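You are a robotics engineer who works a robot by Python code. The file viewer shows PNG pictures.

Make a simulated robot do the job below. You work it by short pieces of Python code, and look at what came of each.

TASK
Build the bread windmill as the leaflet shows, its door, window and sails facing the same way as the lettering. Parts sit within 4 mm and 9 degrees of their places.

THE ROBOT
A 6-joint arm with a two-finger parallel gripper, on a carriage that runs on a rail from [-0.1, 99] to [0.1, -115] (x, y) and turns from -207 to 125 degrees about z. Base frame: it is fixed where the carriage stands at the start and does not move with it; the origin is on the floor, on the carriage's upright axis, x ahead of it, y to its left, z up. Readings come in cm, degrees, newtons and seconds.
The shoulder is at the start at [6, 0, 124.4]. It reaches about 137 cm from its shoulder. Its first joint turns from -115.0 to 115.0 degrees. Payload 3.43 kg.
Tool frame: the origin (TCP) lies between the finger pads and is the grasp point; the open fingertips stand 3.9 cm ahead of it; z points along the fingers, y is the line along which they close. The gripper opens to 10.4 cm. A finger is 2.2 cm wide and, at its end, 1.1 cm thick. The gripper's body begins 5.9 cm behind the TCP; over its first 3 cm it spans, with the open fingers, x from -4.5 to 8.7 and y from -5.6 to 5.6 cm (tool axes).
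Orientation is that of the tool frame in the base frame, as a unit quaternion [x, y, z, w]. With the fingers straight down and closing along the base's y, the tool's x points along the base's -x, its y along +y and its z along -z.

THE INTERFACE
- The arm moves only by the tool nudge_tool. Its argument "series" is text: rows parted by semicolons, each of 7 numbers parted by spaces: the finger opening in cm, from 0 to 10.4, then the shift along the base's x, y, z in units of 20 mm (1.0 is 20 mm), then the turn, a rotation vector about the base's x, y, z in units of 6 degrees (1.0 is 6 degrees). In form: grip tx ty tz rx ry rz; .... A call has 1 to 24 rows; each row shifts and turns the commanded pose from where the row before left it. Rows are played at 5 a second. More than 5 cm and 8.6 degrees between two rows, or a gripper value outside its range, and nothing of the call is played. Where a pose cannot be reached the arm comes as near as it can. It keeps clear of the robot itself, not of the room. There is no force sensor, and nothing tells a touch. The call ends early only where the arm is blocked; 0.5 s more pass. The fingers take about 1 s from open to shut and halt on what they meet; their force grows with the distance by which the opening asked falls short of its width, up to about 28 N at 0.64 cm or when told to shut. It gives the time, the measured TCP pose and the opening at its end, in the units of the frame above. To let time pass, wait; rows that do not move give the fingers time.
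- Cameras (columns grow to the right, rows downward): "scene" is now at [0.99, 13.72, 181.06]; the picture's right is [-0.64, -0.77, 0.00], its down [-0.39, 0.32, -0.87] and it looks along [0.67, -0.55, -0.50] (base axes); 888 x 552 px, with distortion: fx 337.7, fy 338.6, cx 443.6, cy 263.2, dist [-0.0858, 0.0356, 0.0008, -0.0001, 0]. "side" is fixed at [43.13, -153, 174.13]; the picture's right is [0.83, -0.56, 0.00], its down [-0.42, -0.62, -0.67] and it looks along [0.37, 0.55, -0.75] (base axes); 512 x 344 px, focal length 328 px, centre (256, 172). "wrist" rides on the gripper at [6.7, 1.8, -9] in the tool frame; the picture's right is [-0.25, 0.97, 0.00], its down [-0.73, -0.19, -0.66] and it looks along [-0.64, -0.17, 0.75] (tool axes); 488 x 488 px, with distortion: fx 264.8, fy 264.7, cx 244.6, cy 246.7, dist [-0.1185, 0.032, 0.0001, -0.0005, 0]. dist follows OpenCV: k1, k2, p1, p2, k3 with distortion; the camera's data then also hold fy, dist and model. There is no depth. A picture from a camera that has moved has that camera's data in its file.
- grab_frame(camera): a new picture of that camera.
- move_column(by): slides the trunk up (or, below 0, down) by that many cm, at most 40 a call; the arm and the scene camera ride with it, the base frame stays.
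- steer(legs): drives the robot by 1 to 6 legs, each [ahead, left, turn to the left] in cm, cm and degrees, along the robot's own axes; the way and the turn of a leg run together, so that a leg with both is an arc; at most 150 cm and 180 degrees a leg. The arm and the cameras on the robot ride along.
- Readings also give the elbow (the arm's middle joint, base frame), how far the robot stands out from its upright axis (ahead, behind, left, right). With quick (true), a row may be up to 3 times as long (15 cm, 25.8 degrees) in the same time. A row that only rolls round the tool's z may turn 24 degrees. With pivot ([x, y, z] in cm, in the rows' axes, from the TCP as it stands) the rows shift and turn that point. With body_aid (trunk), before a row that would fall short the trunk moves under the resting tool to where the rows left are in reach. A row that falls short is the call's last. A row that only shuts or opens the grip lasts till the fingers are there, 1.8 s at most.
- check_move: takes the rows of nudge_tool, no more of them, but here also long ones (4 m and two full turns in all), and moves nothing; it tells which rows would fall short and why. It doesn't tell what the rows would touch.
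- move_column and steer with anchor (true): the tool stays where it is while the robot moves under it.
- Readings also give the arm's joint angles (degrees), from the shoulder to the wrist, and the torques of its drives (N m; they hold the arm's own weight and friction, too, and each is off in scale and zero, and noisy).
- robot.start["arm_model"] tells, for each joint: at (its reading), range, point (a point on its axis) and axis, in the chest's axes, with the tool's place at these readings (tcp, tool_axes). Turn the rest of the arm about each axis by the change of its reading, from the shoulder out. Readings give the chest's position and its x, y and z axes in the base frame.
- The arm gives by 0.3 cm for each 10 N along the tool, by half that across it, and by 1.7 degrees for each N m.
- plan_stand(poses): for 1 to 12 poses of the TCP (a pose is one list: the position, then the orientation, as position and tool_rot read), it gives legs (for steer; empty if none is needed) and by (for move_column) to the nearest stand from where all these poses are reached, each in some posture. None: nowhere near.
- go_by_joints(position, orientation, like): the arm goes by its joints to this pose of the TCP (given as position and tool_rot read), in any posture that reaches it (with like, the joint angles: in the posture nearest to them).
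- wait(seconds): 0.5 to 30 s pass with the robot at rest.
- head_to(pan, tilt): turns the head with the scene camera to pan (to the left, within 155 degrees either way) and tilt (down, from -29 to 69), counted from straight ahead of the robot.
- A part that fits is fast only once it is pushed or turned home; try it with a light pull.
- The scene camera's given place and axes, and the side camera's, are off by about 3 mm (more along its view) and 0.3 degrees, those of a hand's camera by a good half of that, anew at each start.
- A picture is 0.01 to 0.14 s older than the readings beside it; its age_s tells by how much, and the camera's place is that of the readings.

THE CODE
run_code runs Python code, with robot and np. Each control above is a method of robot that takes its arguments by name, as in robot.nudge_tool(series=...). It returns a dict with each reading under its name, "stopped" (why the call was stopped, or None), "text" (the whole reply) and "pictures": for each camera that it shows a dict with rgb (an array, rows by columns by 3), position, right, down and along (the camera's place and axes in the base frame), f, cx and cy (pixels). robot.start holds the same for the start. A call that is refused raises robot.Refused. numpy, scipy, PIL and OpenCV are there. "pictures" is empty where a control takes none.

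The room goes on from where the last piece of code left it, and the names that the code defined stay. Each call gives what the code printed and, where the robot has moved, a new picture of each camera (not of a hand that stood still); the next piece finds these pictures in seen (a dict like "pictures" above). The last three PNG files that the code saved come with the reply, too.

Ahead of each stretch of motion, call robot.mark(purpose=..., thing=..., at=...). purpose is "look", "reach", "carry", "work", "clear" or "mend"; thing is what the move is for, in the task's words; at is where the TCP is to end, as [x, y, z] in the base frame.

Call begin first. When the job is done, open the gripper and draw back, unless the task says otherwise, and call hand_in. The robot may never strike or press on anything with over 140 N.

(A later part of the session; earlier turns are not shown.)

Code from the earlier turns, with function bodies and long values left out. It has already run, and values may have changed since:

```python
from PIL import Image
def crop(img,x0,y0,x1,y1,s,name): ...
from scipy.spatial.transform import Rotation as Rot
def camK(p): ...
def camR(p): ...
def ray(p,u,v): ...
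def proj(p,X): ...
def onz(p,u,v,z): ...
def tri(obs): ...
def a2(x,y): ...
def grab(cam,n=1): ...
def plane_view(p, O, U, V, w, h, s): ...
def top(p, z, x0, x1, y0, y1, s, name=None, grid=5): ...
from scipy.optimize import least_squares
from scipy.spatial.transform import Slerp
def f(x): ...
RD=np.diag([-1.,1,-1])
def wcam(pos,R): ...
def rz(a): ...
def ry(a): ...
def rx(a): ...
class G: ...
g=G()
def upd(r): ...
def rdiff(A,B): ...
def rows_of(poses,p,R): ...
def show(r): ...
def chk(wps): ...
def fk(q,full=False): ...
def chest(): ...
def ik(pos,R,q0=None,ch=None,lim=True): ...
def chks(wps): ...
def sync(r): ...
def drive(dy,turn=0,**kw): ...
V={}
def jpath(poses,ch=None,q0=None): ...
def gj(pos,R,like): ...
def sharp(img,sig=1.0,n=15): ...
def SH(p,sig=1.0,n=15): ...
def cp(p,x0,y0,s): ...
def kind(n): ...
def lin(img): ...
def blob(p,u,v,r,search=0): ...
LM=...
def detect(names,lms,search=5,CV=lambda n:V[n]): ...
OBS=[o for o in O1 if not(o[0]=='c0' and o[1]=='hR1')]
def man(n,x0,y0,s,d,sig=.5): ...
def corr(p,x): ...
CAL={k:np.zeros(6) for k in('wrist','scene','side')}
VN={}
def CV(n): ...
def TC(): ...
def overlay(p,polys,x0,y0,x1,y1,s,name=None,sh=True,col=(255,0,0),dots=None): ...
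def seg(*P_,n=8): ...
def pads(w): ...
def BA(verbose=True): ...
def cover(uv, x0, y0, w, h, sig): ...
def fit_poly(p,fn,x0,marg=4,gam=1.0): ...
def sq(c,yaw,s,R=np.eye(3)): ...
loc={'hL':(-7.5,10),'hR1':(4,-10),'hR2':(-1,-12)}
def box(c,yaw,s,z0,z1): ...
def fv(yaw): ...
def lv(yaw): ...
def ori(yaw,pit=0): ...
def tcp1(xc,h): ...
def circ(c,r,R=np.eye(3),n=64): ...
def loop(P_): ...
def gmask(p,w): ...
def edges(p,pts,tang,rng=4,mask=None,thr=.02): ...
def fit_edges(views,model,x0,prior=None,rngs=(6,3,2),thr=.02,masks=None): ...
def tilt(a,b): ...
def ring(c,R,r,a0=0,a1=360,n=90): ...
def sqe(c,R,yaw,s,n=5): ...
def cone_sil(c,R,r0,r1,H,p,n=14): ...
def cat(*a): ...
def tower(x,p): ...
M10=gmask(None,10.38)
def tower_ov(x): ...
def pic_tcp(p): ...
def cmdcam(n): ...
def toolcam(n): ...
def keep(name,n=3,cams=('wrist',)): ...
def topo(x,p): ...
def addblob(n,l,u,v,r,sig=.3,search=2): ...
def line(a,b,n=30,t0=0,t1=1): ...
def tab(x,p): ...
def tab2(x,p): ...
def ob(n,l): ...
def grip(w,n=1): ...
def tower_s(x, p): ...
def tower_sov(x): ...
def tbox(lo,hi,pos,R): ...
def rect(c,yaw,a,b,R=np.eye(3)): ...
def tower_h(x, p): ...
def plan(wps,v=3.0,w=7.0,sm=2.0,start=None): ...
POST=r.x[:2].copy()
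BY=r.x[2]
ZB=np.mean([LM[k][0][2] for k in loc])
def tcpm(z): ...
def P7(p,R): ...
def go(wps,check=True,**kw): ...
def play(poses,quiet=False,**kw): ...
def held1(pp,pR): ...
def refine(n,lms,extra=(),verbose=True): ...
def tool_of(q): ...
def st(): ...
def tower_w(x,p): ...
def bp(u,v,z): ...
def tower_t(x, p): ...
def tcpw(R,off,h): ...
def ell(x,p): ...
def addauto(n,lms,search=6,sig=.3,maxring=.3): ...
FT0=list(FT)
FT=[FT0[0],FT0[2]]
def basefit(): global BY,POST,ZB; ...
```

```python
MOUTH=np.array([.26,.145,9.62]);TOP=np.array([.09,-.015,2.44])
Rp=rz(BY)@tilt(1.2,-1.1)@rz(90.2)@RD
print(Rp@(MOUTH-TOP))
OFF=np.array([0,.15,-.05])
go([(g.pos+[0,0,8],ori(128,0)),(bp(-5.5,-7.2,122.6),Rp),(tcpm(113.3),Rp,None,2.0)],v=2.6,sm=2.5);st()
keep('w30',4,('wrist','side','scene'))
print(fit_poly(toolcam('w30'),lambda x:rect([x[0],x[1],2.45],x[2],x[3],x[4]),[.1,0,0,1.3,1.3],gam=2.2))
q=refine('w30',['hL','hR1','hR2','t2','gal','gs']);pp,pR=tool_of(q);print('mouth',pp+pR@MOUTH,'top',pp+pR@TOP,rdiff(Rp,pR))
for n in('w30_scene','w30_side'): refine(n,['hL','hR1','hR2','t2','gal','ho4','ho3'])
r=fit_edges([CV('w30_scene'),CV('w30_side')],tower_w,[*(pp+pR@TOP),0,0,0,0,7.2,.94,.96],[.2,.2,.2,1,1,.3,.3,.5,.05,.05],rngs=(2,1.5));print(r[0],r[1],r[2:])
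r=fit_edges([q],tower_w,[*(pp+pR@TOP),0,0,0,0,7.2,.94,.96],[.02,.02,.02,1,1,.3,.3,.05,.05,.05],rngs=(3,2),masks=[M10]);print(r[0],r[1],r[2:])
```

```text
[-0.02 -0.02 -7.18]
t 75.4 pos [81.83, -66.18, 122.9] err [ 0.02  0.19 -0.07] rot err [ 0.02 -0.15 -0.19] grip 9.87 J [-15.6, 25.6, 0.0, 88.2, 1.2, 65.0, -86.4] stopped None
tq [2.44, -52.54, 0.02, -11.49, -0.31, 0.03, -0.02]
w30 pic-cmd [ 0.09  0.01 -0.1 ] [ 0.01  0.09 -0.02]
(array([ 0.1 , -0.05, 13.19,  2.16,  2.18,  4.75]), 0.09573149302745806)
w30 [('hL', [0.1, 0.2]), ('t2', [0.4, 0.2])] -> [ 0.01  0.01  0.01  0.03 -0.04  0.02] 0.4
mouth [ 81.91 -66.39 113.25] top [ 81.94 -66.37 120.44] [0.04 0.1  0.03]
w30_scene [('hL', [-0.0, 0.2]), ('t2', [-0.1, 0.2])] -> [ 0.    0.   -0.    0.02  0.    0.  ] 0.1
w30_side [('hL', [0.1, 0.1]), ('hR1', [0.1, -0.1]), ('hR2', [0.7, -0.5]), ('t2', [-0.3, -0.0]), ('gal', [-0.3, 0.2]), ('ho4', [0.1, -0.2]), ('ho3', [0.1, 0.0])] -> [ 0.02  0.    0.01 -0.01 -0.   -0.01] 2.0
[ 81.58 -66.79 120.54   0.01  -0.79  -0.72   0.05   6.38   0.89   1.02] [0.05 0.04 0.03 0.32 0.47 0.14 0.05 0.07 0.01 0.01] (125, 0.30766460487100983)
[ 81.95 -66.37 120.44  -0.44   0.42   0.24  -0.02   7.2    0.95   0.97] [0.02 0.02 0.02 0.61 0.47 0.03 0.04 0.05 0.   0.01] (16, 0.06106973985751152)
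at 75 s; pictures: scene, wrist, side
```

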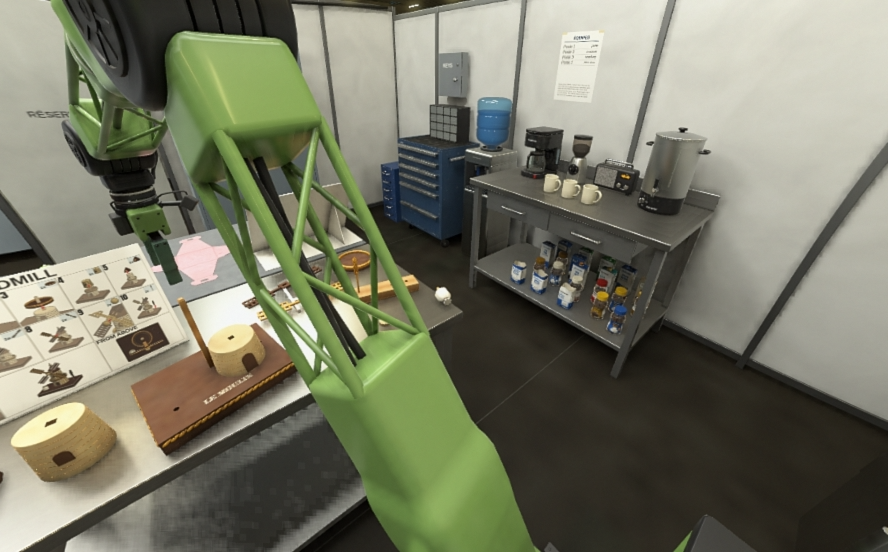

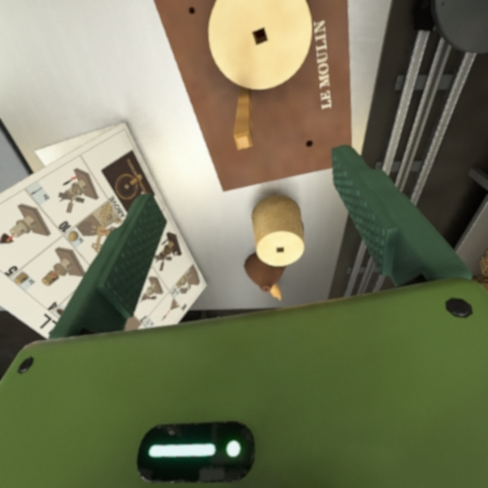

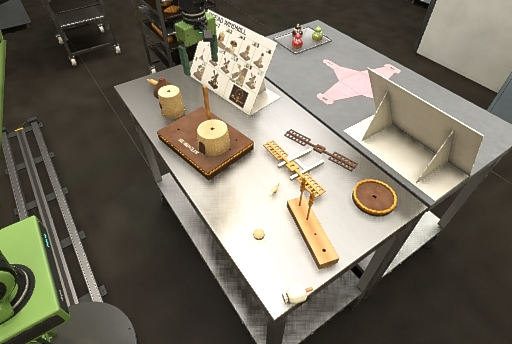

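```python
q=CV('w30');b=blob(q,260,36,12,3);bs=blob(CV('w30_side'),212.5,127.5,3,2);bc=blob(CV('w30_scene'),233,336.5,4,2)
print(np.array(b),np.array(bs),np.array(bc))
X,e=tri([(q,*b[:2]),(CV('w30_side'),*bs[:2]),(CV('w30_scene'),*bc[:2])]);print(X,e,'from post',(X[:2]-POST)@fv(BY)[:2],(X[:2]-POST)@lv(BY)[:2],np.linalg.norm(X[:2]-POST))
fx=fit_poly(q,lambda x:rect([x[0],x[1],X[2]],x[2],x[3],x[4]),[X[0],X[1],20,1.3,1.3],gam=2.2);print(fx)
def tower_y(yaw):
    def f(x,p):
        c=x[:3];A=rz(yaw)@np.array([[x[8],0,-x[5]/x[7]],[0,x[9],-x[6]/x[7]],[-np.radians(x[4]),np.radians(x[3]),1]])
        q={'position':np.linalg.solve(A,p['position']-c)}
        P_,T_=cat(ring(np.zeros(3),np.eye(3),5.25),cone_sil(np.zeros(3),np.eye(3),5.25,6.0,x[7],q))
        return c+P_@A.T,T_@A.T
    return f
r=fit_edges([CV('w30_scene'),CV('w30_side'),q],tower_y(fx[0][2]),[*X,0,0,0,0,7.2,.98,.96],[.05,.05,.05,1,1,.3,.3,.5,.05,.05],rngs=(2,1.5));print(r[0],r[1],r[2:])
overlay(q,box(POST,BY,1.2,ZB,111.85)+[[LM[l][0]] for l in('hL','hR1','bRL')],170,0,360,200,6,'a.png')
Image.fromarray(np.hstack([overlay(CV('w30_scene'),[],170,290,280,400,6.5,sh=False),overlay(CV('w30_side'),[],170,85,255,170,8.41,sh=False)[:715]])).save('b.png')
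```

```text
[259.6   35.71   0.03   0.7 ] [211.91 128.25   0.03   0.7 ] [230.48 337.15   0.02   0.7 ]
[ 80.   -72.41  98.99] [0.02, 0.03, 0.02] from post -2.9797199888964663 -5.679149942896909 6.4133825151892445
(array([ 80.  , -72.42,  16.53,   1.29,   1.25,   0.83]), 0.024563909289741177)
[ 79.99 -72.41  98.91  -0.11   0.28  -0.31  -0.19   6.82   1.     0.97] [0.01 0.01 0.01 0.19 0.18 0.05 0.02 0.05 0.   0.  ] (348, 0.10551623919649465)
at 75 s; pictures: a.png, b.png
```

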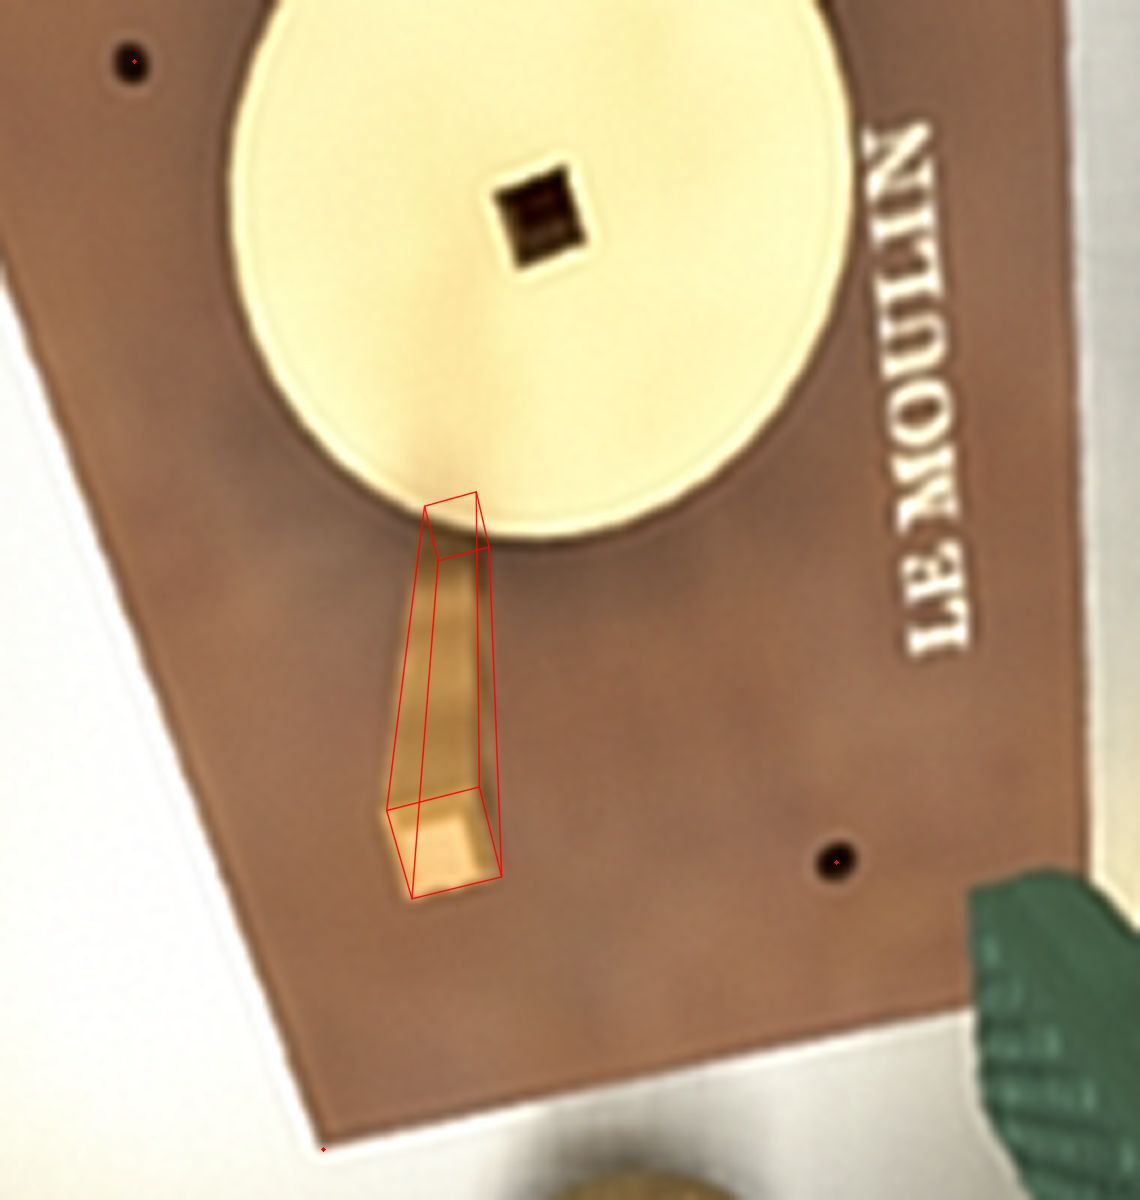

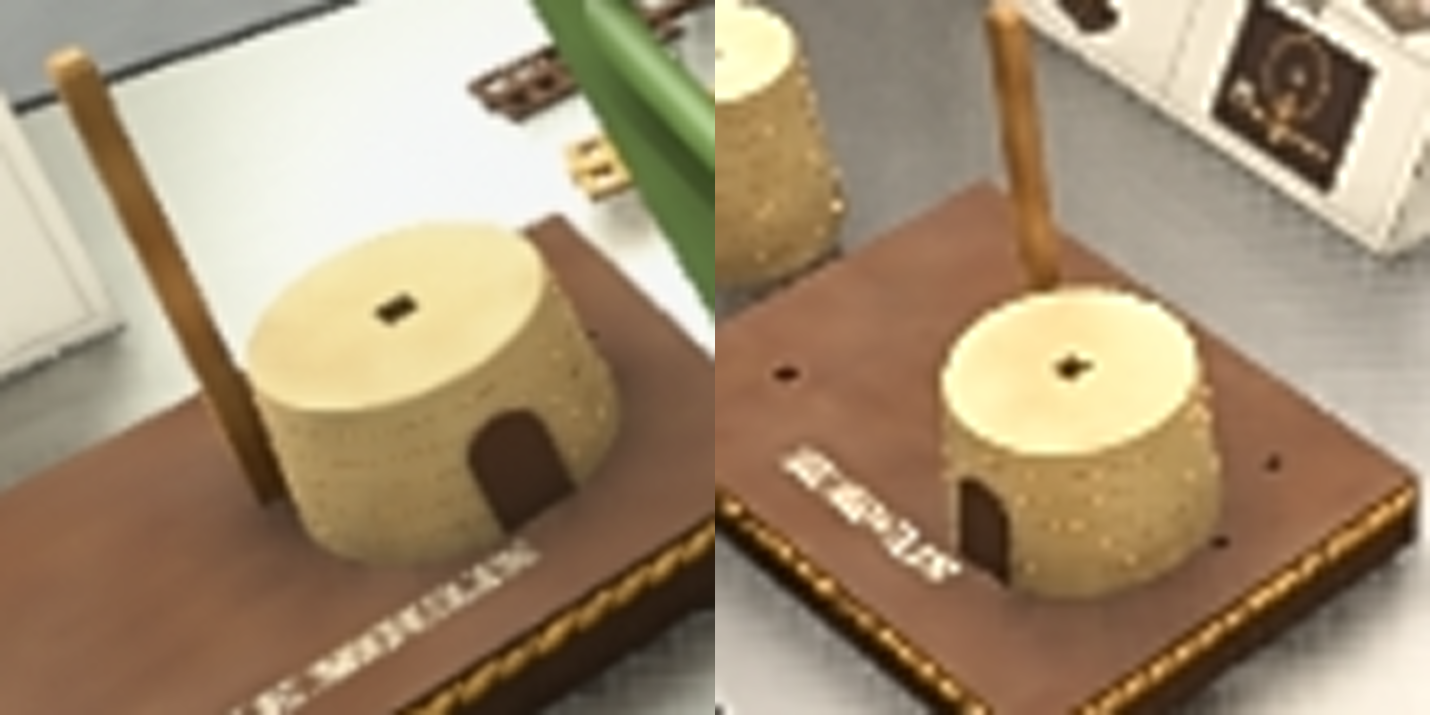

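```python
def lagsim(ps,start=None,tau=.25,dt=.02,tail=1.0):
    p0,R0=(start or (g.pos,g.R))[:2]
    Ps=np.array([p0]+[a[0] for a in ps]);sl=Slerp(np.arange(len(Ps))*.2,Rot.from_matrix(np.array([R0]+[a[1] for a in ps])))
    T=(len(Ps)-1)*.2;p=np.array(p0,float);R=R0.copy();out=[]
    for t in np.arange(0,T+tail,dt):
        tt=min(t,T);c=np.array([np.interp(tt,np.arange(len(Ps))*.2,Ps[:,i]) for i in range(3)]);k=dt/tau
        p=p+(c-p)*k;R=Rot.from_rotvec(np.radians(rdiff(R,sl(tt).as_matrix()))*k).as_matrix()@R;out.append((t,p.copy(),R.copy()))
    return out
s_=(*V['w29']['cmd'],9.93)
ps=plan([(s_[0]+[0,0,8],ori(128,0)),(bp(-5.5,-7.2,122.6),Rp),(tcpm(113.3),Rp,None,2.0)],v=2.6,sm=2.5,start=s_)
for tau in(.12,.25):
    for t,p_,R_ in lagsim(ps,s_,tau):
        m=p_+OFF+R_@MOUTH;d=np.linalg.norm(m[:2]-POST)
        if d<6.85: print(tau,round(t,2),'mouth',m,'d',d,'yaw',rdiff(Rp,R_)[2]);break
```

```text
0.12 2.14 mouth [ 78.86 -72.28 112.8 ] d 6.713254350771013 yaw 0.5071170394673894
0.25 2.24 mouth [ 78.85 -72.32 112.37] d 6.75271168217987 yaw 1.5166541909907196
at 75 s; pictures: none, as the robot has not moved
```

```python
C=np.array([80.0,-72.41,98.95])-OFF;TY=16.5;HY=TY+90
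Rw=ori(HY,20);Rv=ori(HY,0)
robot.mark(purpose='mend',thing='lower tower',at=(C+[0,0,2.4]).tolist())
go([(tcpw(Rw,.3,-17),Rw,10.4,2.5),(tcpw(Rw,.3,-4),Rw,10.4,3),(tcpw(Rw,.3,-1.2),Rw,10.4,1.2)],sm=2);st()
keep('w31',4,('wrist','scene','side'))
q=refine('w31',['hL','hR1','hR2','t2']);pp,pR=tool_of(q);print('true-cmd',pp-g.pos)
b=blob(q,*proj(q,C)[0],17,4)
X,e=tri([(q,*b[:2]),(CV('w30'),259.6,35.71)]);print(X,e)
print(fit_poly(q,lambda x:rect([x[0],x[1],X[2]],x[2],x[3],x[4]),[X[0],X[1],TY,1.3,1.3],gam=2.2))
r=fit_edges([q],tower_y(TY),[*X,0,0,0,0,7.0,1,.97],[.05,.05,.02,1,1,.3,.3,.5,.05,.05],rngs=(5,3,2),masks=[M10]);print(r[0],r[1],r[2:])
r=fit_edges([q,CV('w30_scene'),CV('w30_side')],tower_y(TY),[*X,0,0,0,0,7.0,1,.97],[.05,.05,.02,1,1,.3,.3,.5,.05,.05],rngs=(3,2),masks=[M10,None,None]);print(r[0],r[1],r[2:])
```

```text
t 78.5 pos [80.37, -73.97, 103.93] err [-0.09  0.16  0.07] rot err [-0.17 -0.   -0.23] grip 10.42 J [-5.1, 32.7, 0.0, 103.1, 25.1, 51.3, -118.9] stopped None
tq [1.46, -56.79, 0.33, -8.54, -0.03, 0.27, 0.13]
w31 pic-cmd [ 0.04  0.12 -0.02] [-0.28  0.13 -0.05]
w31 [('hR1', [-0.4, -0.2]), ('hR2', [-0.1, -1.1])] -> [ 0.02  0.01 -0.07 -0.02 -0.02  0.04] 0.9
true-cmd [0.02 0.06 0.02]
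[ 79.97 -72.43  98.99] [0.03, 0.03]
(array([ 79.93, -72.41,  16.01,   1.31,   1.24,   0.81]), 0.023962588794531503)
[ 79.98 -72.47  98.99   0.38   0.71  -0.25  -0.11   7.07   0.99   0.96] [0.02 0.04 0.02 0.93 0.19 0.01 0.02 0.09 0.   0.02] (155, 0.12820778184829001)
[ 79.97 -72.4   98.93   0.14   0.5   -0.25  -0.15   6.92   0.99   0.97] [0.01 0.01 0.01 0.12 0.1  0.01 0.01 0.03 0.   0.  ] (449, 0.15681259853502733)
at 78 s; pictures: scene, wrist, side
```

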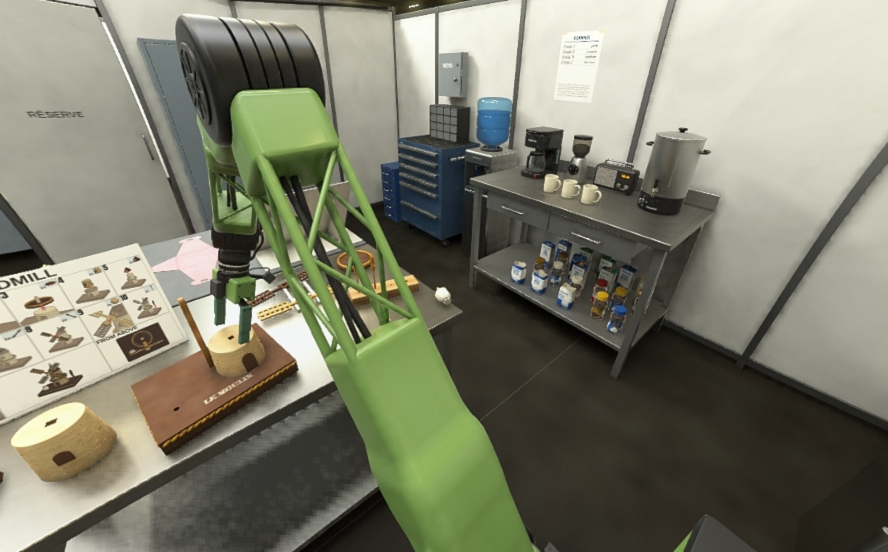

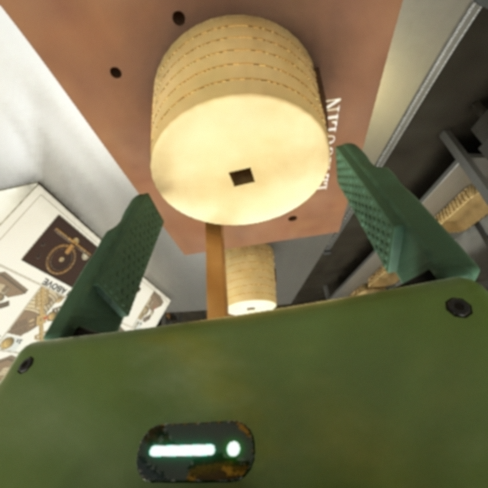

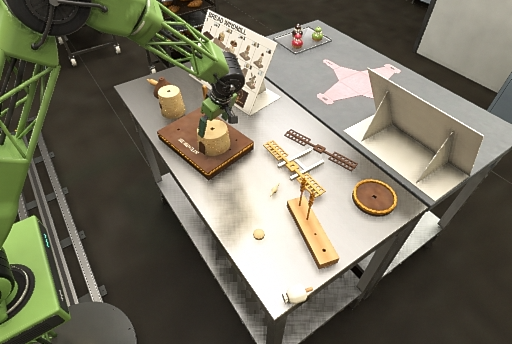

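```python
OFF=np.array([0,.1,.02]);C=np.array([79.97,-72.42,98.98])-OFF;TY=16.2;HY=TY+90
Rw=ori(HY,20);Rv=ori(HY,0)
go([(tcpw(Rw,.3,-.5),Rw,None,.5),(tcpw(Rw,.3,.6),Rw,None,.25),(tcpw(Rv,0,1.5),Rv,None,.3)],w=4,sm=1);st()
grip(9.92,3);st()
keep('w32',3)
robot.mark(purpose='carry',thing='lower tower',at=[81.9,-66.3,101.5])
away=(C[:2]-POST)/np.linalg.norm(C[:2]-POST);away=np.r_[away,0]
go([(g.pos+[0,0,.7]+away*.1,None,None,.35),(g.pos+[0,0,2]+away*1.6,None,None,.6)],sm=1);st()
keep('w33',4)
for n in('w32','w33'):
    print(fit_poly(toolcam(n),lambda x:rect([x[0],x[1],2.4],x[2],x[3],x[4]),[.1,0,0,1.3,1.3],gam=2.2))
    print(fit_edges([toolcam(n)],tower_t,[0.1,0,2.4,0,1,.97,.95,0],[.3,.3,.3,2,2,.01,.05,5],masks=[M10])[0])
Image.fromarray(np.hstack([overlay(CV(n),[],130,30,360,295,3) for n in('w32','w33')])).save('a.png')
```

```text
t 81.4 pos [79.75, -72.46, 101.64] err [-0.22  0.06  0.28] rot err [-0.28  0.21  0.15] grip 10.42 J [-11.8, 32.5, 0.0, 105.4, -0.3, 42.3, -94.9] stopped None
tq [0.76, -51.27, -0.24, -7.91, -0.06, -0.46, 0.02]
t 82.8 pos [79.79, -72.43, 101.47] err [-0.18  0.09  0.11] rot err [0.32 0.05 0.06] grip 10.12 J [-11.7, 32.5, 0.0, 105.6, 0.4, 42.0, -95.5] stopped None
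tq [3.45, -51.23, -0.88, -7.78, -0.38, -1.1, 0.02]
w32 pic-cmd [-0.04  0.1   0.2 ] [0.19 0.3  0.15]
t 84.5 pos [79.5, -73.97, 103.17] err [-0.01  0.08 -0.19] rot err [ 0.18 -0.14  0.06] grip 10.15 J [-10.6, 31.0, 0.0, 105.8, 0.3, 43.1, -96.5] stopped None
tq [1.26, -60.13, 0.02, -11.01, -0.25, 0.09, 0.02]
w33 pic-cmd [0.1  0.1  0.06] [0.2  0.01 0.1 ]
(array([-0.08, -0.01, -0.26,  1.24,  1.22,  0.9 ]), 0.018351461024437046)
[-0.1  -0.01  2.44 -0.28  1.62  0.97  0.93  0.04]
(array([-0.08,  0.  , -0.12,  1.24,  1.23,  0.93]), 0.023031429606872898)
[-0.11 -0.01  2.45 -0.68  1.59  0.97  0.94 -0.35]
at 85 s; pictures: scene, wrist, side, a.png
```

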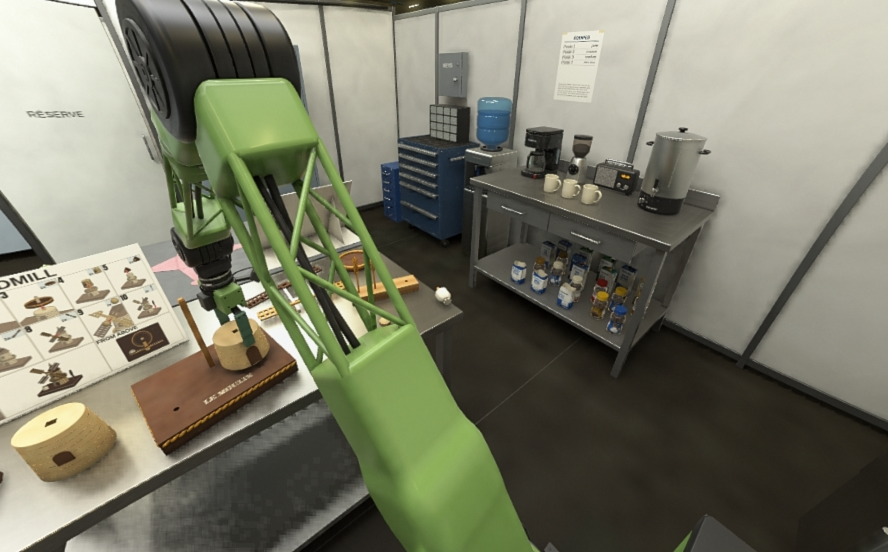

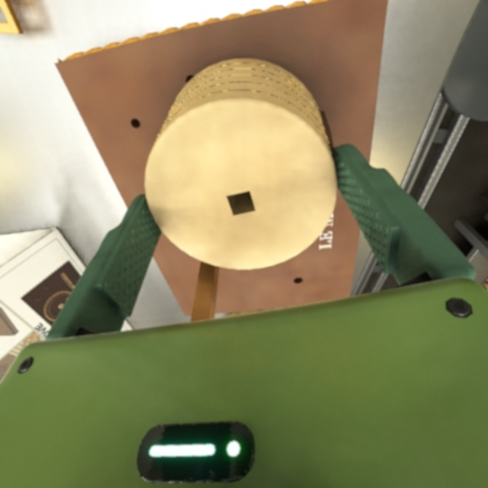

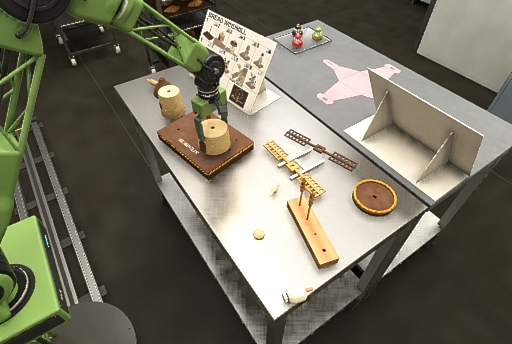

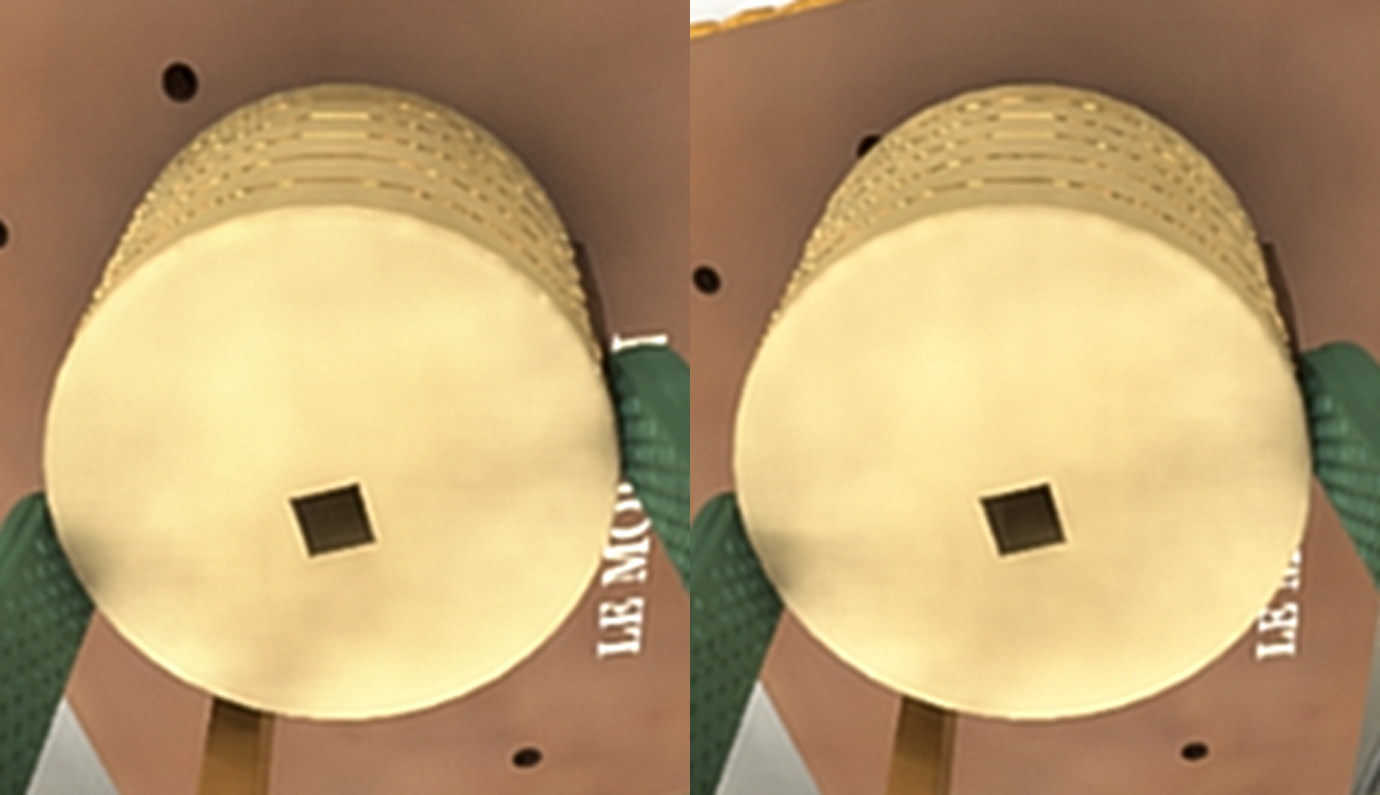

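```python
TOP=np.array([-.1,-.01,2.45]);MOUTH=np.array([.04,.24,9.5])
Rp=rz(BY)@tilt(1.1,-2.0)@rz(89.85)@RD;print(Rp@(MOUTH-TOP))
OFF=np.array([.03,.1,-.03])
side=np.r_[POST,0]+away*9.8
wps=[(side+[0,0,108],None,None,1.5),(side+[0,0,123],Rp,None,2.0),(np.r_[POST,125.3]+away*8.3,Rp,None,1.5),(tcpm(115.3),Rp,None,1.5),(tcpm(113.3),Rp,None,1.0)]
ps=plan(wps,sm=3)
for tau in(.25,.4):
    print(tau,min((max(np.linalg.norm((p_+R_@MOUTH)[:2]-POST)-6.85,(p_+R_@MOUTH)[2]-112.35),round(t,1)) for t,p_,R_ in lagsim(ps,None,tau) if t>1 and np.linalg.norm((p_+R_@MOUTH)[:2]-POST)>2))
go(wps,sm=3);st()
keep('w34',4,('wrist','side','scene'))
print(fit_poly(toolcam('w34'),lambda x:rect([x[0],x[1],2.45],x[2],x[3],x[4]),[-.1,0,0,1.3,1.3],gam=2.2))
q=refine('w34',['hL','hR1','hR2','t2','gal','gs']);pp,pR=tool_of(q);print('mouth',pp+pR@MOUTH,'top',pp+pR@TOP,rdiff(Rp,pR),POST)
for n in('w34_scene','w34_side'): refine(n,['hL','hR1','hR2','t2','gal','ho4','ho3'])
r=fit_edges([CV('w34_scene'),CV('w34_side')],tower_y(BY),[*(pp+pR@TOP),0,0,0,0,7.05,.94,.96],[.2,.2,.2,1,1,.3,.3,.5,.05,.05],rngs=(2,1.5));print(r[0],r[1],r[2:])
r=fit_edges([q],tower_y(BY),[*(pp+pR@TOP),0,0,0,0,7.05,.94,.96],[.02,.02,.02,1,1,.3,.3,.05,.05,.05],rngs=(3,2),masks=[M10]);print(r[0],r[1],r[2:])
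```

```text
[-0.   -0.   -7.06]
0.25 (np.float64(1.7138413050645909), np.float64(2.9))
0.4 (np.float64(1.4053641549397184), np.float64(3.0))
t 89.6 pos [81.79, -66.45, 122.71] err [ 0.03  0.08 -0.12] rot err [0.16 0.12 0.01] grip 10.15 J [-15.5, 25.3, 0.0, 88.7, 1.3, 64.0, -86.5] stopped None
tq [1.97, -57.41, 0.36, -14.14, -0.17, -0.04, 0.07]
w34 pic-cmd [0.08 0.18 0.05] [0.23 0.16 0.16]
(array([-0.05,  0.06, -0.61,  1.19,  1.22,  0.81]), 0.01736190893423713)
Traceback (most recent call last):
  File "code65", line 13, in <module>
    q=refine('w34',['hL','hR1','hR2','t2','gal','gs']);pp,pR=tool_of(q);print('mouth',pp+pR@MOUTH,'top',pp+pR@TOP,rdiff(Rp,pR),POST)
  File "code48", line 13, in refine
    r=least_squares(f,np.zeros(6),loss='soft_l1',f_scale=2);VN[n]=r.x
  File "code48", line 12, in f
    return np.r_[((proj(q,[o[1] for o in ob_])-np.array([o[2:4] for o in ob_]))/np.array([o[4] for o in ob_])[:,None]).ravel(),x/np.r_[[.08]*3,[.13]*3]]
                   ~~~~^^^^^^^^^^^^^^^^^^^^^^^
  File "code2", line 15, in proj
    Xc=(X-np.array(p['position']))@camR(p).T
        ~^~~~~~~~~~~~~~~~~~~~~~~~
ValueError: operands could not be broadcast together with shapes (1,0) (3,)
at 90 s; pictures: scene, wrist, side
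```

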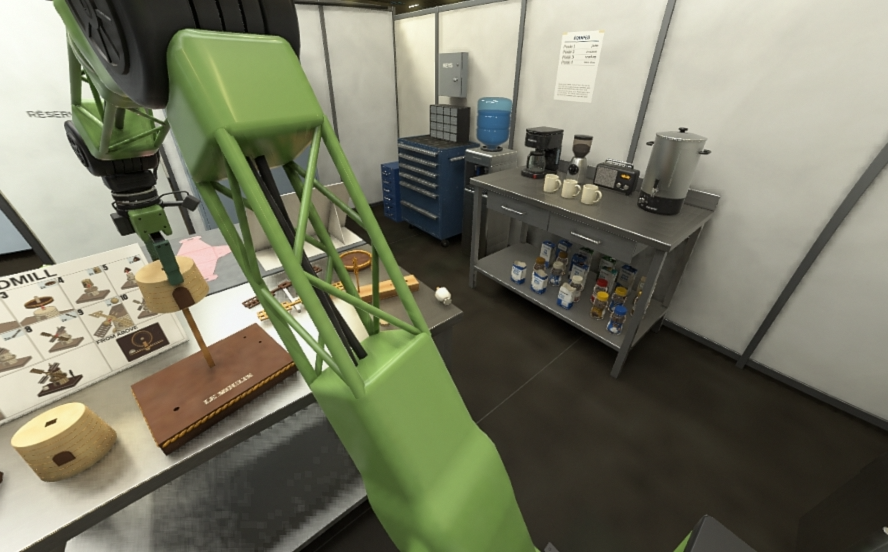

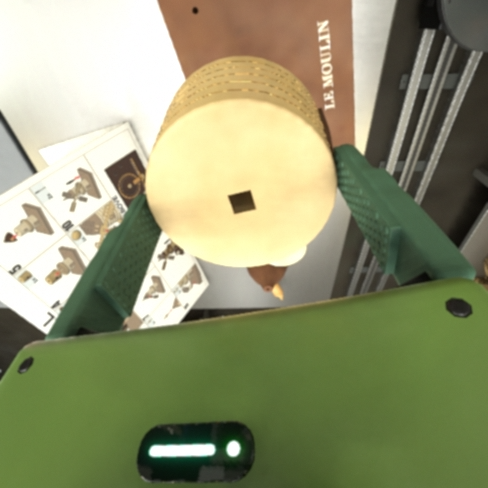

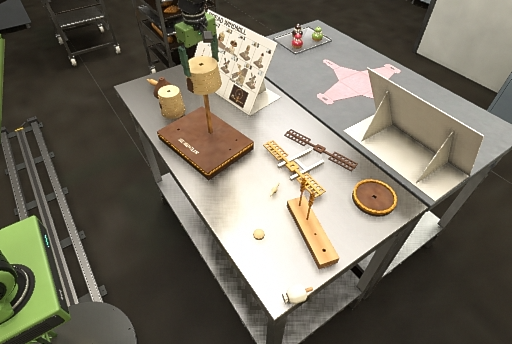

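```python
def refine(n,lms,extra=(),verbose=True,search=2):
    p=corr(V[n],CAL[kind(n)]);ob_=[]
    for l in lms:
        X,sz=LM[l];u,v=proj(p,X)[0];dep=(X-p['position'])@p['along']
        if dep<2: continue
        r=sz*.62*np.linalg.norm(X-p['position'])*p['f']/dep**2+2
        b=blob(p,u,v,r,search) or blob(p,u,v,r,0)
        if b and b[2]<.25 and b[3]>.2 and np.hypot(b[0]-u,b[1]-v)<5: ob_.append((l,X,b[0],b[1],.3))
    ob_+=[(l,LM[l][0],u,v,.6) for l,u,v in extra]
    if not ob_: print(n,'no landmarks');return CV(n)
    def f(x):
        q=corr(V[n],CAL[kind(n)]+x)
        return np.r_[((proj(q,[o[1] for o in ob_])-np.array([o[2:4] for o in ob_]))/np.array([o[4] for o in ob_])[:,None]).ravel(),x/np.r_[[.08]*3,[.13]*3]]
    r=least_squares(f,np.zeros(6),loss='soft_l1',f_scale=2);VN[n]=r.x
    if verbose: print(n,[(o[0],(proj(p,o[1])[0]-o[2:4]).round(1).tolist()) for o in ob_],'->',r.x,np.abs(r.fun[:-6]).max().round(1))
    return CV(n)
q=refine('w34',['hL','hR1','hR2','t2','gal','gs']);pp,pR=tool_of(q);print('mouth',pp+pR@MOUTH,'top',pp+pR@TOP,rdiff(Rp,pR),POST)
for n in('w33','w34'): print(fit_edges([toolcam(n)],tower_t,[-.1,0,2.45,0,1,.97,.94,0],[.3,.3,.3,5,5,.002,.01,5],masks=[M10])[0])
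for n in('w34_scene','w34_side'): refine(n,['hL','hR1','hR2','t2','gal','ho4','ho3'])
r=fit_edges([CV('w34_scene'),CV('w34_side')],tower_y(BY),[*(pp+pR@TOP),0,0,0,0,7.05,.94,.96],[.2,.2,.2,3,3,.3,.3,.1,.05,.05],rngs=(2,1.5));print(r[0],r[1],r[2:])
r=fit_edges([q],tower_y(BY),[*(pp+pR@TOP),0,0,0,0,7.05,.935,.96],[.2,.2,.2,3,3,.3,.3,.05,.005,.005],rngs=(3,2),masks=[M10]);print(r[0],r[1],r[2:])
Image.fromarray(np.hstack([overlay(CV(n),[],130,30,360,295,3) for n in('w33','w34')])).save('a.png')
```

```text
w34 no landmarks
mouth [ 81.88 -66.15 113.38] top [ 81.9  -66.18 120.44] [0.23 0.16 0.16] [ 81.86 -66.27]
[-0.12 -0.01  2.47 -0.68  1.59  0.97  0.94 -0.35]
[-0.15  0.02  2.61  0.46  2.99  0.97  0.94 -0.06]
w34_scene [('hL', [-0.0, 0.2]), ('hR1', [-0.2, 0.2]), ('hR2', [0.0, 0.1]), ('t2', [-0.1, 0.2])] -> [0.   0.   0.   0.01 0.01 0.01] 0.4
w34_side [('hL', [0.0, 0.0]), ('hR1', [0.1, -0.1]), ('hR2', [0.0, -0.0]), ('t2', [-0.3, -0.0]), ('gal', [-0.2, 0.3]), ('ho4', [0.1, -0.2]), ('ho3', [0.1, 0.0])] -> [ 0.02  0.   -0.    0.    0.01 -0.  ] 1.1
[ 81.92 -66.19 119.89  -0.45  -2.87   0.    -0.18   7.02   0.93   0.97] [0.04 0.01 0.02 0.15 0.21 0.05 0.02 0.03 0.01 0.  ] (261, 0.10994568242662922)
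[ 81.89 -66.11 120.22  -1.02  -1.94   0.06  -0.19   6.83   0.94   0.96] [0.02 0.03 0.06 0.63 0.24 0.01 0.01 0.1  0.01 0.01] (137, 0.14654003093991336)
at 90 s; pictures: a.png
```

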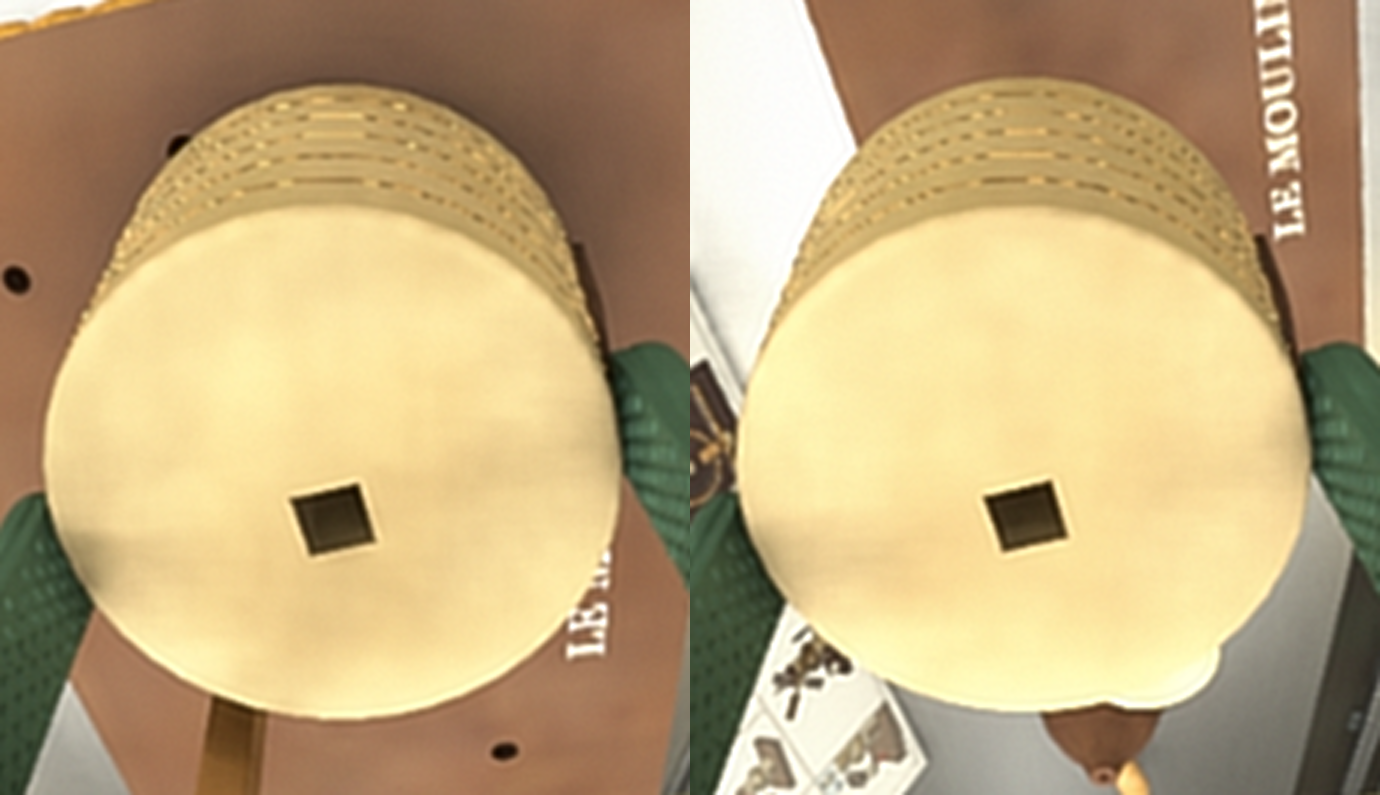

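```python
p0=g.pos+[-.1,.03,0]
go([(p0+[0,0,-.6],None,None,.4),(p0+[0,0,-1.85],None,None,.3)],sm=1);st()
keep('w35',3)
print(fit_edges([toolcam('w35')],tower_t,[-.1,0,2.6,0,2,.97,.94,0],[.3,.3,.3,5,5,.002,.01,5],masks=[M10])[0])
```

```text
t 91.2 pos [81.63, -66.3, 120.97] err [-0.03  0.2  -0.01] rot err [-0.15 -0.08  0.16] grip 10.12 J [-15.7, 25.8, 0.0, 90.4, 1.0, 61.7, -86.3] stopped None
tq [1.23, -59.31, -0.09, -14.28, -0.47, -0.21, 0.15]
w35 pic-cmd [ 0.14  0.21 -0.12] [-0.03  0.09  0.15]
[-0.15  0.01  2.68  0.19  2.65  0.97  0.94  0.11]
at 91 s; pictures: scene, wrist, side
```

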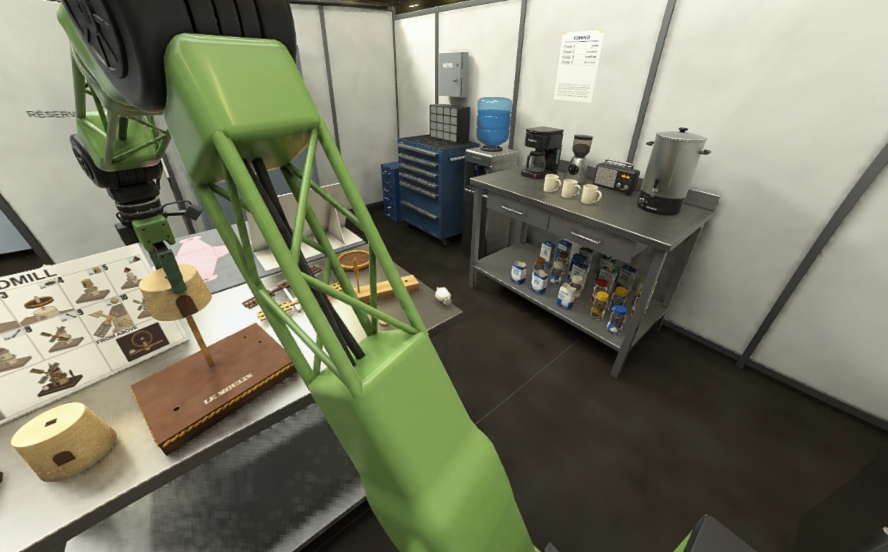

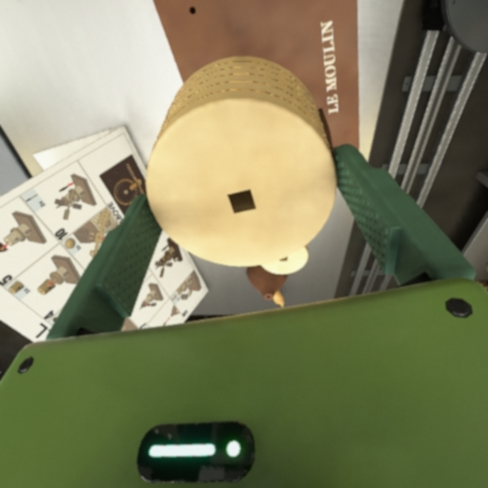

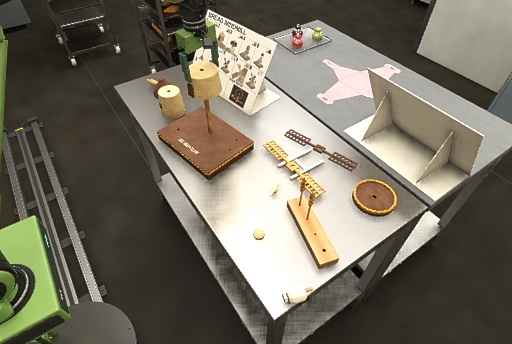

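```python
p0=g.pos+[.06,-.13,0]
go([(p0+[0,0,-4],None,None,1.2)],sm=1);st()
e=g.mpos-g.pos
if e[2]<.35 and g.last['grip_width']>10.02:
    go([([p0[0],p0[1],107.3],None,None,2.0)],sm=2);st()
keep('w36',3)
print(fit_edges([toolcam('w36')],tower_t,[-.1,0,2.7,0,2,.97,.94,0],[.3,.3,.3,5,5,.002,.01,5],masks=[M10])[0])
```

```text
t 92.9 pos [81.77, -66.43, 116.96] err [ 0.05  0.2  -0.02] rot err [-0.15 -0.08  0.16] grip 10.12 J [-15.6, 27.0, 0.0, 93.4, 0.9, 57.4, -86.4] stopped None
tq [0.9, -60.0, 0.14, -13.67, -0.12, -0.39, 0.22]
t 94.7 pos [81.73, -66.59, 107.4] err [0.01 0.04 0.1 ] rot err [-0.08  0.01  0.25] grip 10.12 J [-15.5, 30.9, 0.0, 99.5, 1.3, 47.4, -87.0] stopped None
tq [3.66, -62.48, -0.13, -12.0, -0.55, 0.07, 0.16]
w36 pic-cmd [0.05 0.13 0.11] [-0.04  0.03  0.29]
[-0.14 -0.01  3.01 -0.34  0.41  0.97  0.95  1.12]
at 95 s; pictures: scene, wrist, side
```

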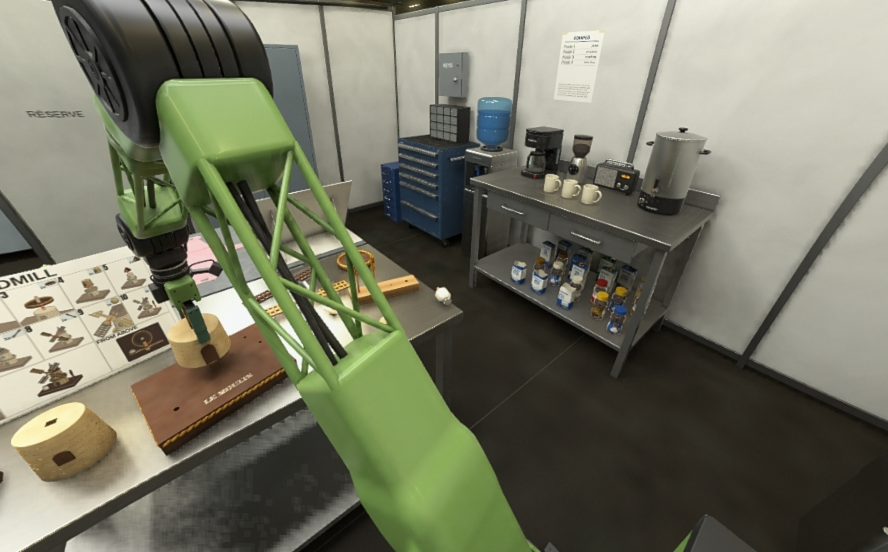

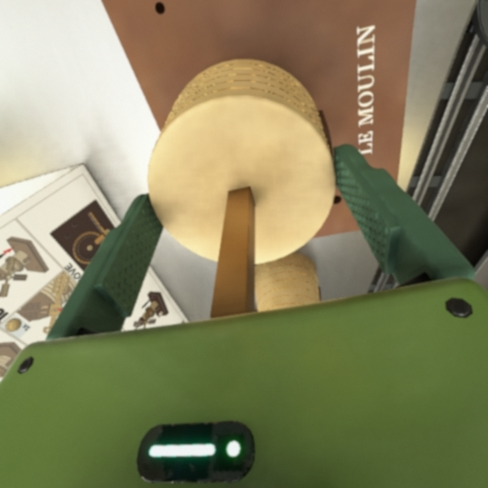

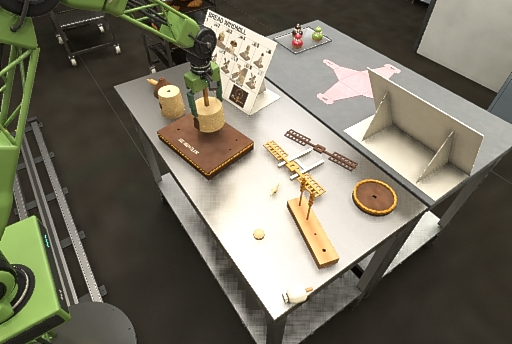

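```python
PV=np.array([-.15,0,3.9]);piv=g.pos+g.R@PV;Rb=g.R.copy()
def lean(th,dz):
    R=Rb@ry(-th);return piv-[0,0,dz]-R@PV,R
wps=[lean(th,dz) for th,dz in((6,.3),(12,.6),(18,1.0),(24,1.5),(29,2.3))]+[(*lean(29.5,4.4),None,1.3),(*lean(29.5,5.2),None,.6)]
print(jpath(plan(wps,w=6.5,sm=1.5))[[0,3,-1]])
go(wps,w=6.5,sm=1.5);st()
keep('w37',3,('wrist','side','scene'))
```

```text
[[ -14.98   31.1    99.47    4.34   47.32  -89.45    0.  ]
 [  -9.05   32.57  101.03   29.67   49.4  -112.98    0.  ]
 [  -6.55   35.77  103.12   41.51   50.29 -125.23    0.  ]]
t 96.9 pos [81.83, -68.5, 102.84] err [-0.27 -0.02  1.36] rot err [ 1.43 -1.27  0.19] grip 10.16 J [-6.0, 34.9, 0.0, 103.5, 43.1, 50.6, -127.3] stopped None
tq [4.45, -30.32, -0.21, -3.05, -2.04, -2.71, 0.79]
w37 pic-cmd [-0.16 -0.01  1.34] [ 1.34 -1.16  0.4 ]
at 97 s; pictures: scene, wrist, side
```

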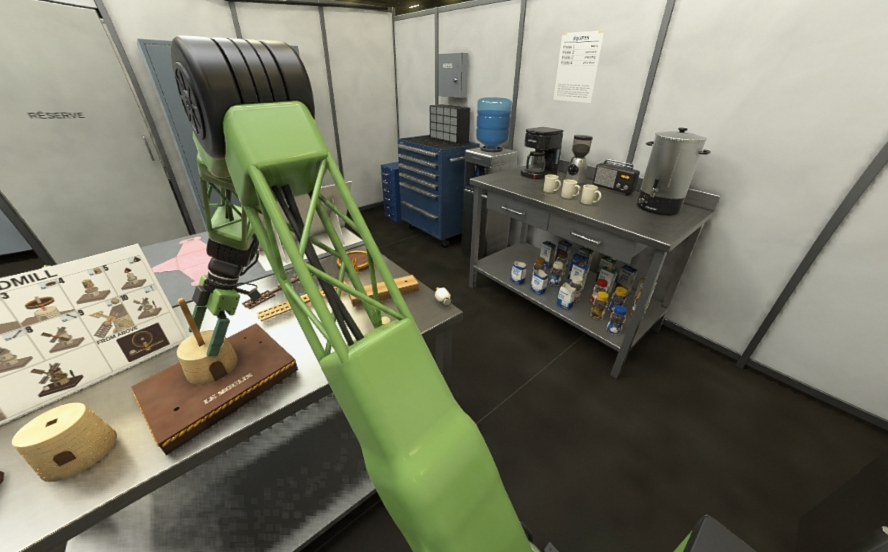

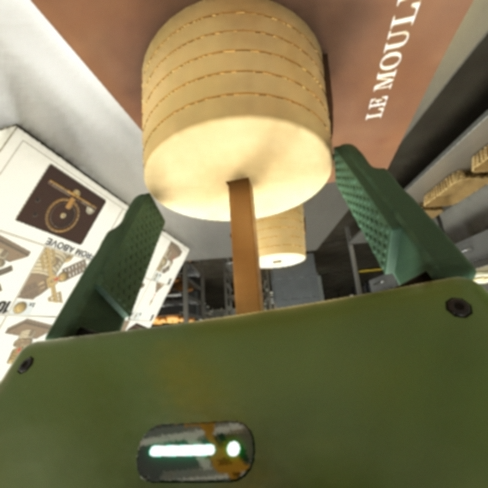

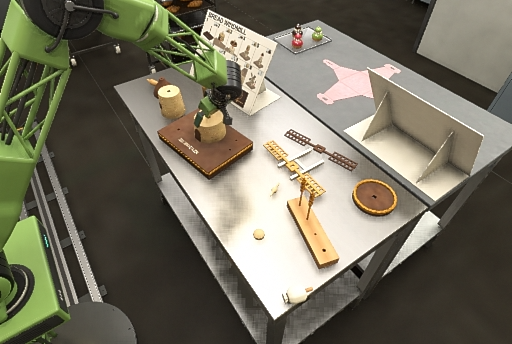

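```python
robot.mark(purpose='clear',thing='lower tower',at=(g.pos+[0,0,4]).tolist())
play([(g.pos+[0,0,1.5],g.R,10.4),(g.pos+[0,0,2.6]-.3*fv(101),g.R,10.4),(g.pos+[0,0,3.6]-.8*fv(101),g.R,10.4)]);st()
keep('w38',4,('wrist','side','scene'))
for n in('w38','w38_scene','w38_side'): refine(n,['hL','hR1','hR2','t2','gal','ho4','ho3'])
for k in('w38',):
    r=fit_edges([CV(k+'_scene'),CV(k+'_side'),CV(k)],tower_y(BY),[*POST,98.9,0,0,0,0,7.0,1,.97],[.1,.1,.5,3,3,.3,.3,.3,.05,.05],rngs=(4,2,1.5),masks=[None,None,M10]);print(r[0],r[1],r[2:])
x=r[0]
def ty_ov(x,yaw):
    c=x[:3];A=rz(yaw)@np.array([[x[8],0,-x[5]/x[7]],[0,x[9],-x[6]/x[7]],[-np.radians(x[4]),np.radians(x[3]),1]])
    return [c+a@A.T for a in(circ([0,0,0],5.25),circ([0,0,-x[7]],6))]
B=ty_ov(x,BY)+box(POST,BY,1.2,ZB,111.85)
Image.fromarray(np.hstack([overlay(CV('w38_scene'),B,160,310,260,410,7,sh=False),overlay(CV('w38_side'),B,175,90,245,160,10,sh=False)])).save('a.png')
overlay(CV('w38'),B,100,0,400,300,4,'b.png');
```

```text
t 98.7 pos [82.17, -69.1, 105.02] err [-0.08  0.17 -0.06] rot err [-0.08  0.06 -0.28] grip 10.4 J [-5.8, 33.8, 0.0, 101.7, 39.5, 53.0, -122.5] stopped None
tq [1.34, -59.19, -0.46, -9.43, 0.17, 0.58, 0.07]
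w38 pic-cmd [-0.02  0.13 -0.09] [-0.17  0.21 -0.1 ]
w38 no landmarks
w38_scene [('hL', [-0.2, -0.1]), ('hR1', [-0.3, -0.2]), ('hR2', [-0.2, -0.1]), ('t2', [-0.2, 0.2]), ('ho4', [-0.3, 0.3])] -> [-0.01  0.01  0.03 -0.    0.03 -0.  ] 0.8
w38_side [('hL', [-0.1, -0.2]), ('hR1', [0.3, -0.4]), ('hR2', [0.0, -0.2]), ('t2', [-0.3, -0.0]), ('gal', [-0.3, 0.4]), ('ho4', [0.1, -0.2]), ('ho3', [0.2, 0.1])] -> [ 0.02  0.   -0.02 -0.02  0.01 -0.03] 1.4
[ 81.85 -66.27  99.09   0.67  -0.55  -0.13   0.     6.94   0.99   0.96] [0.   0.01 0.01 0.13 0.08 0.01 0.01 0.03 0.   0.  ] (406, 0.15742511335659107)
at 99 s; pictures: scene, wrist, side, a.png, b.png
```

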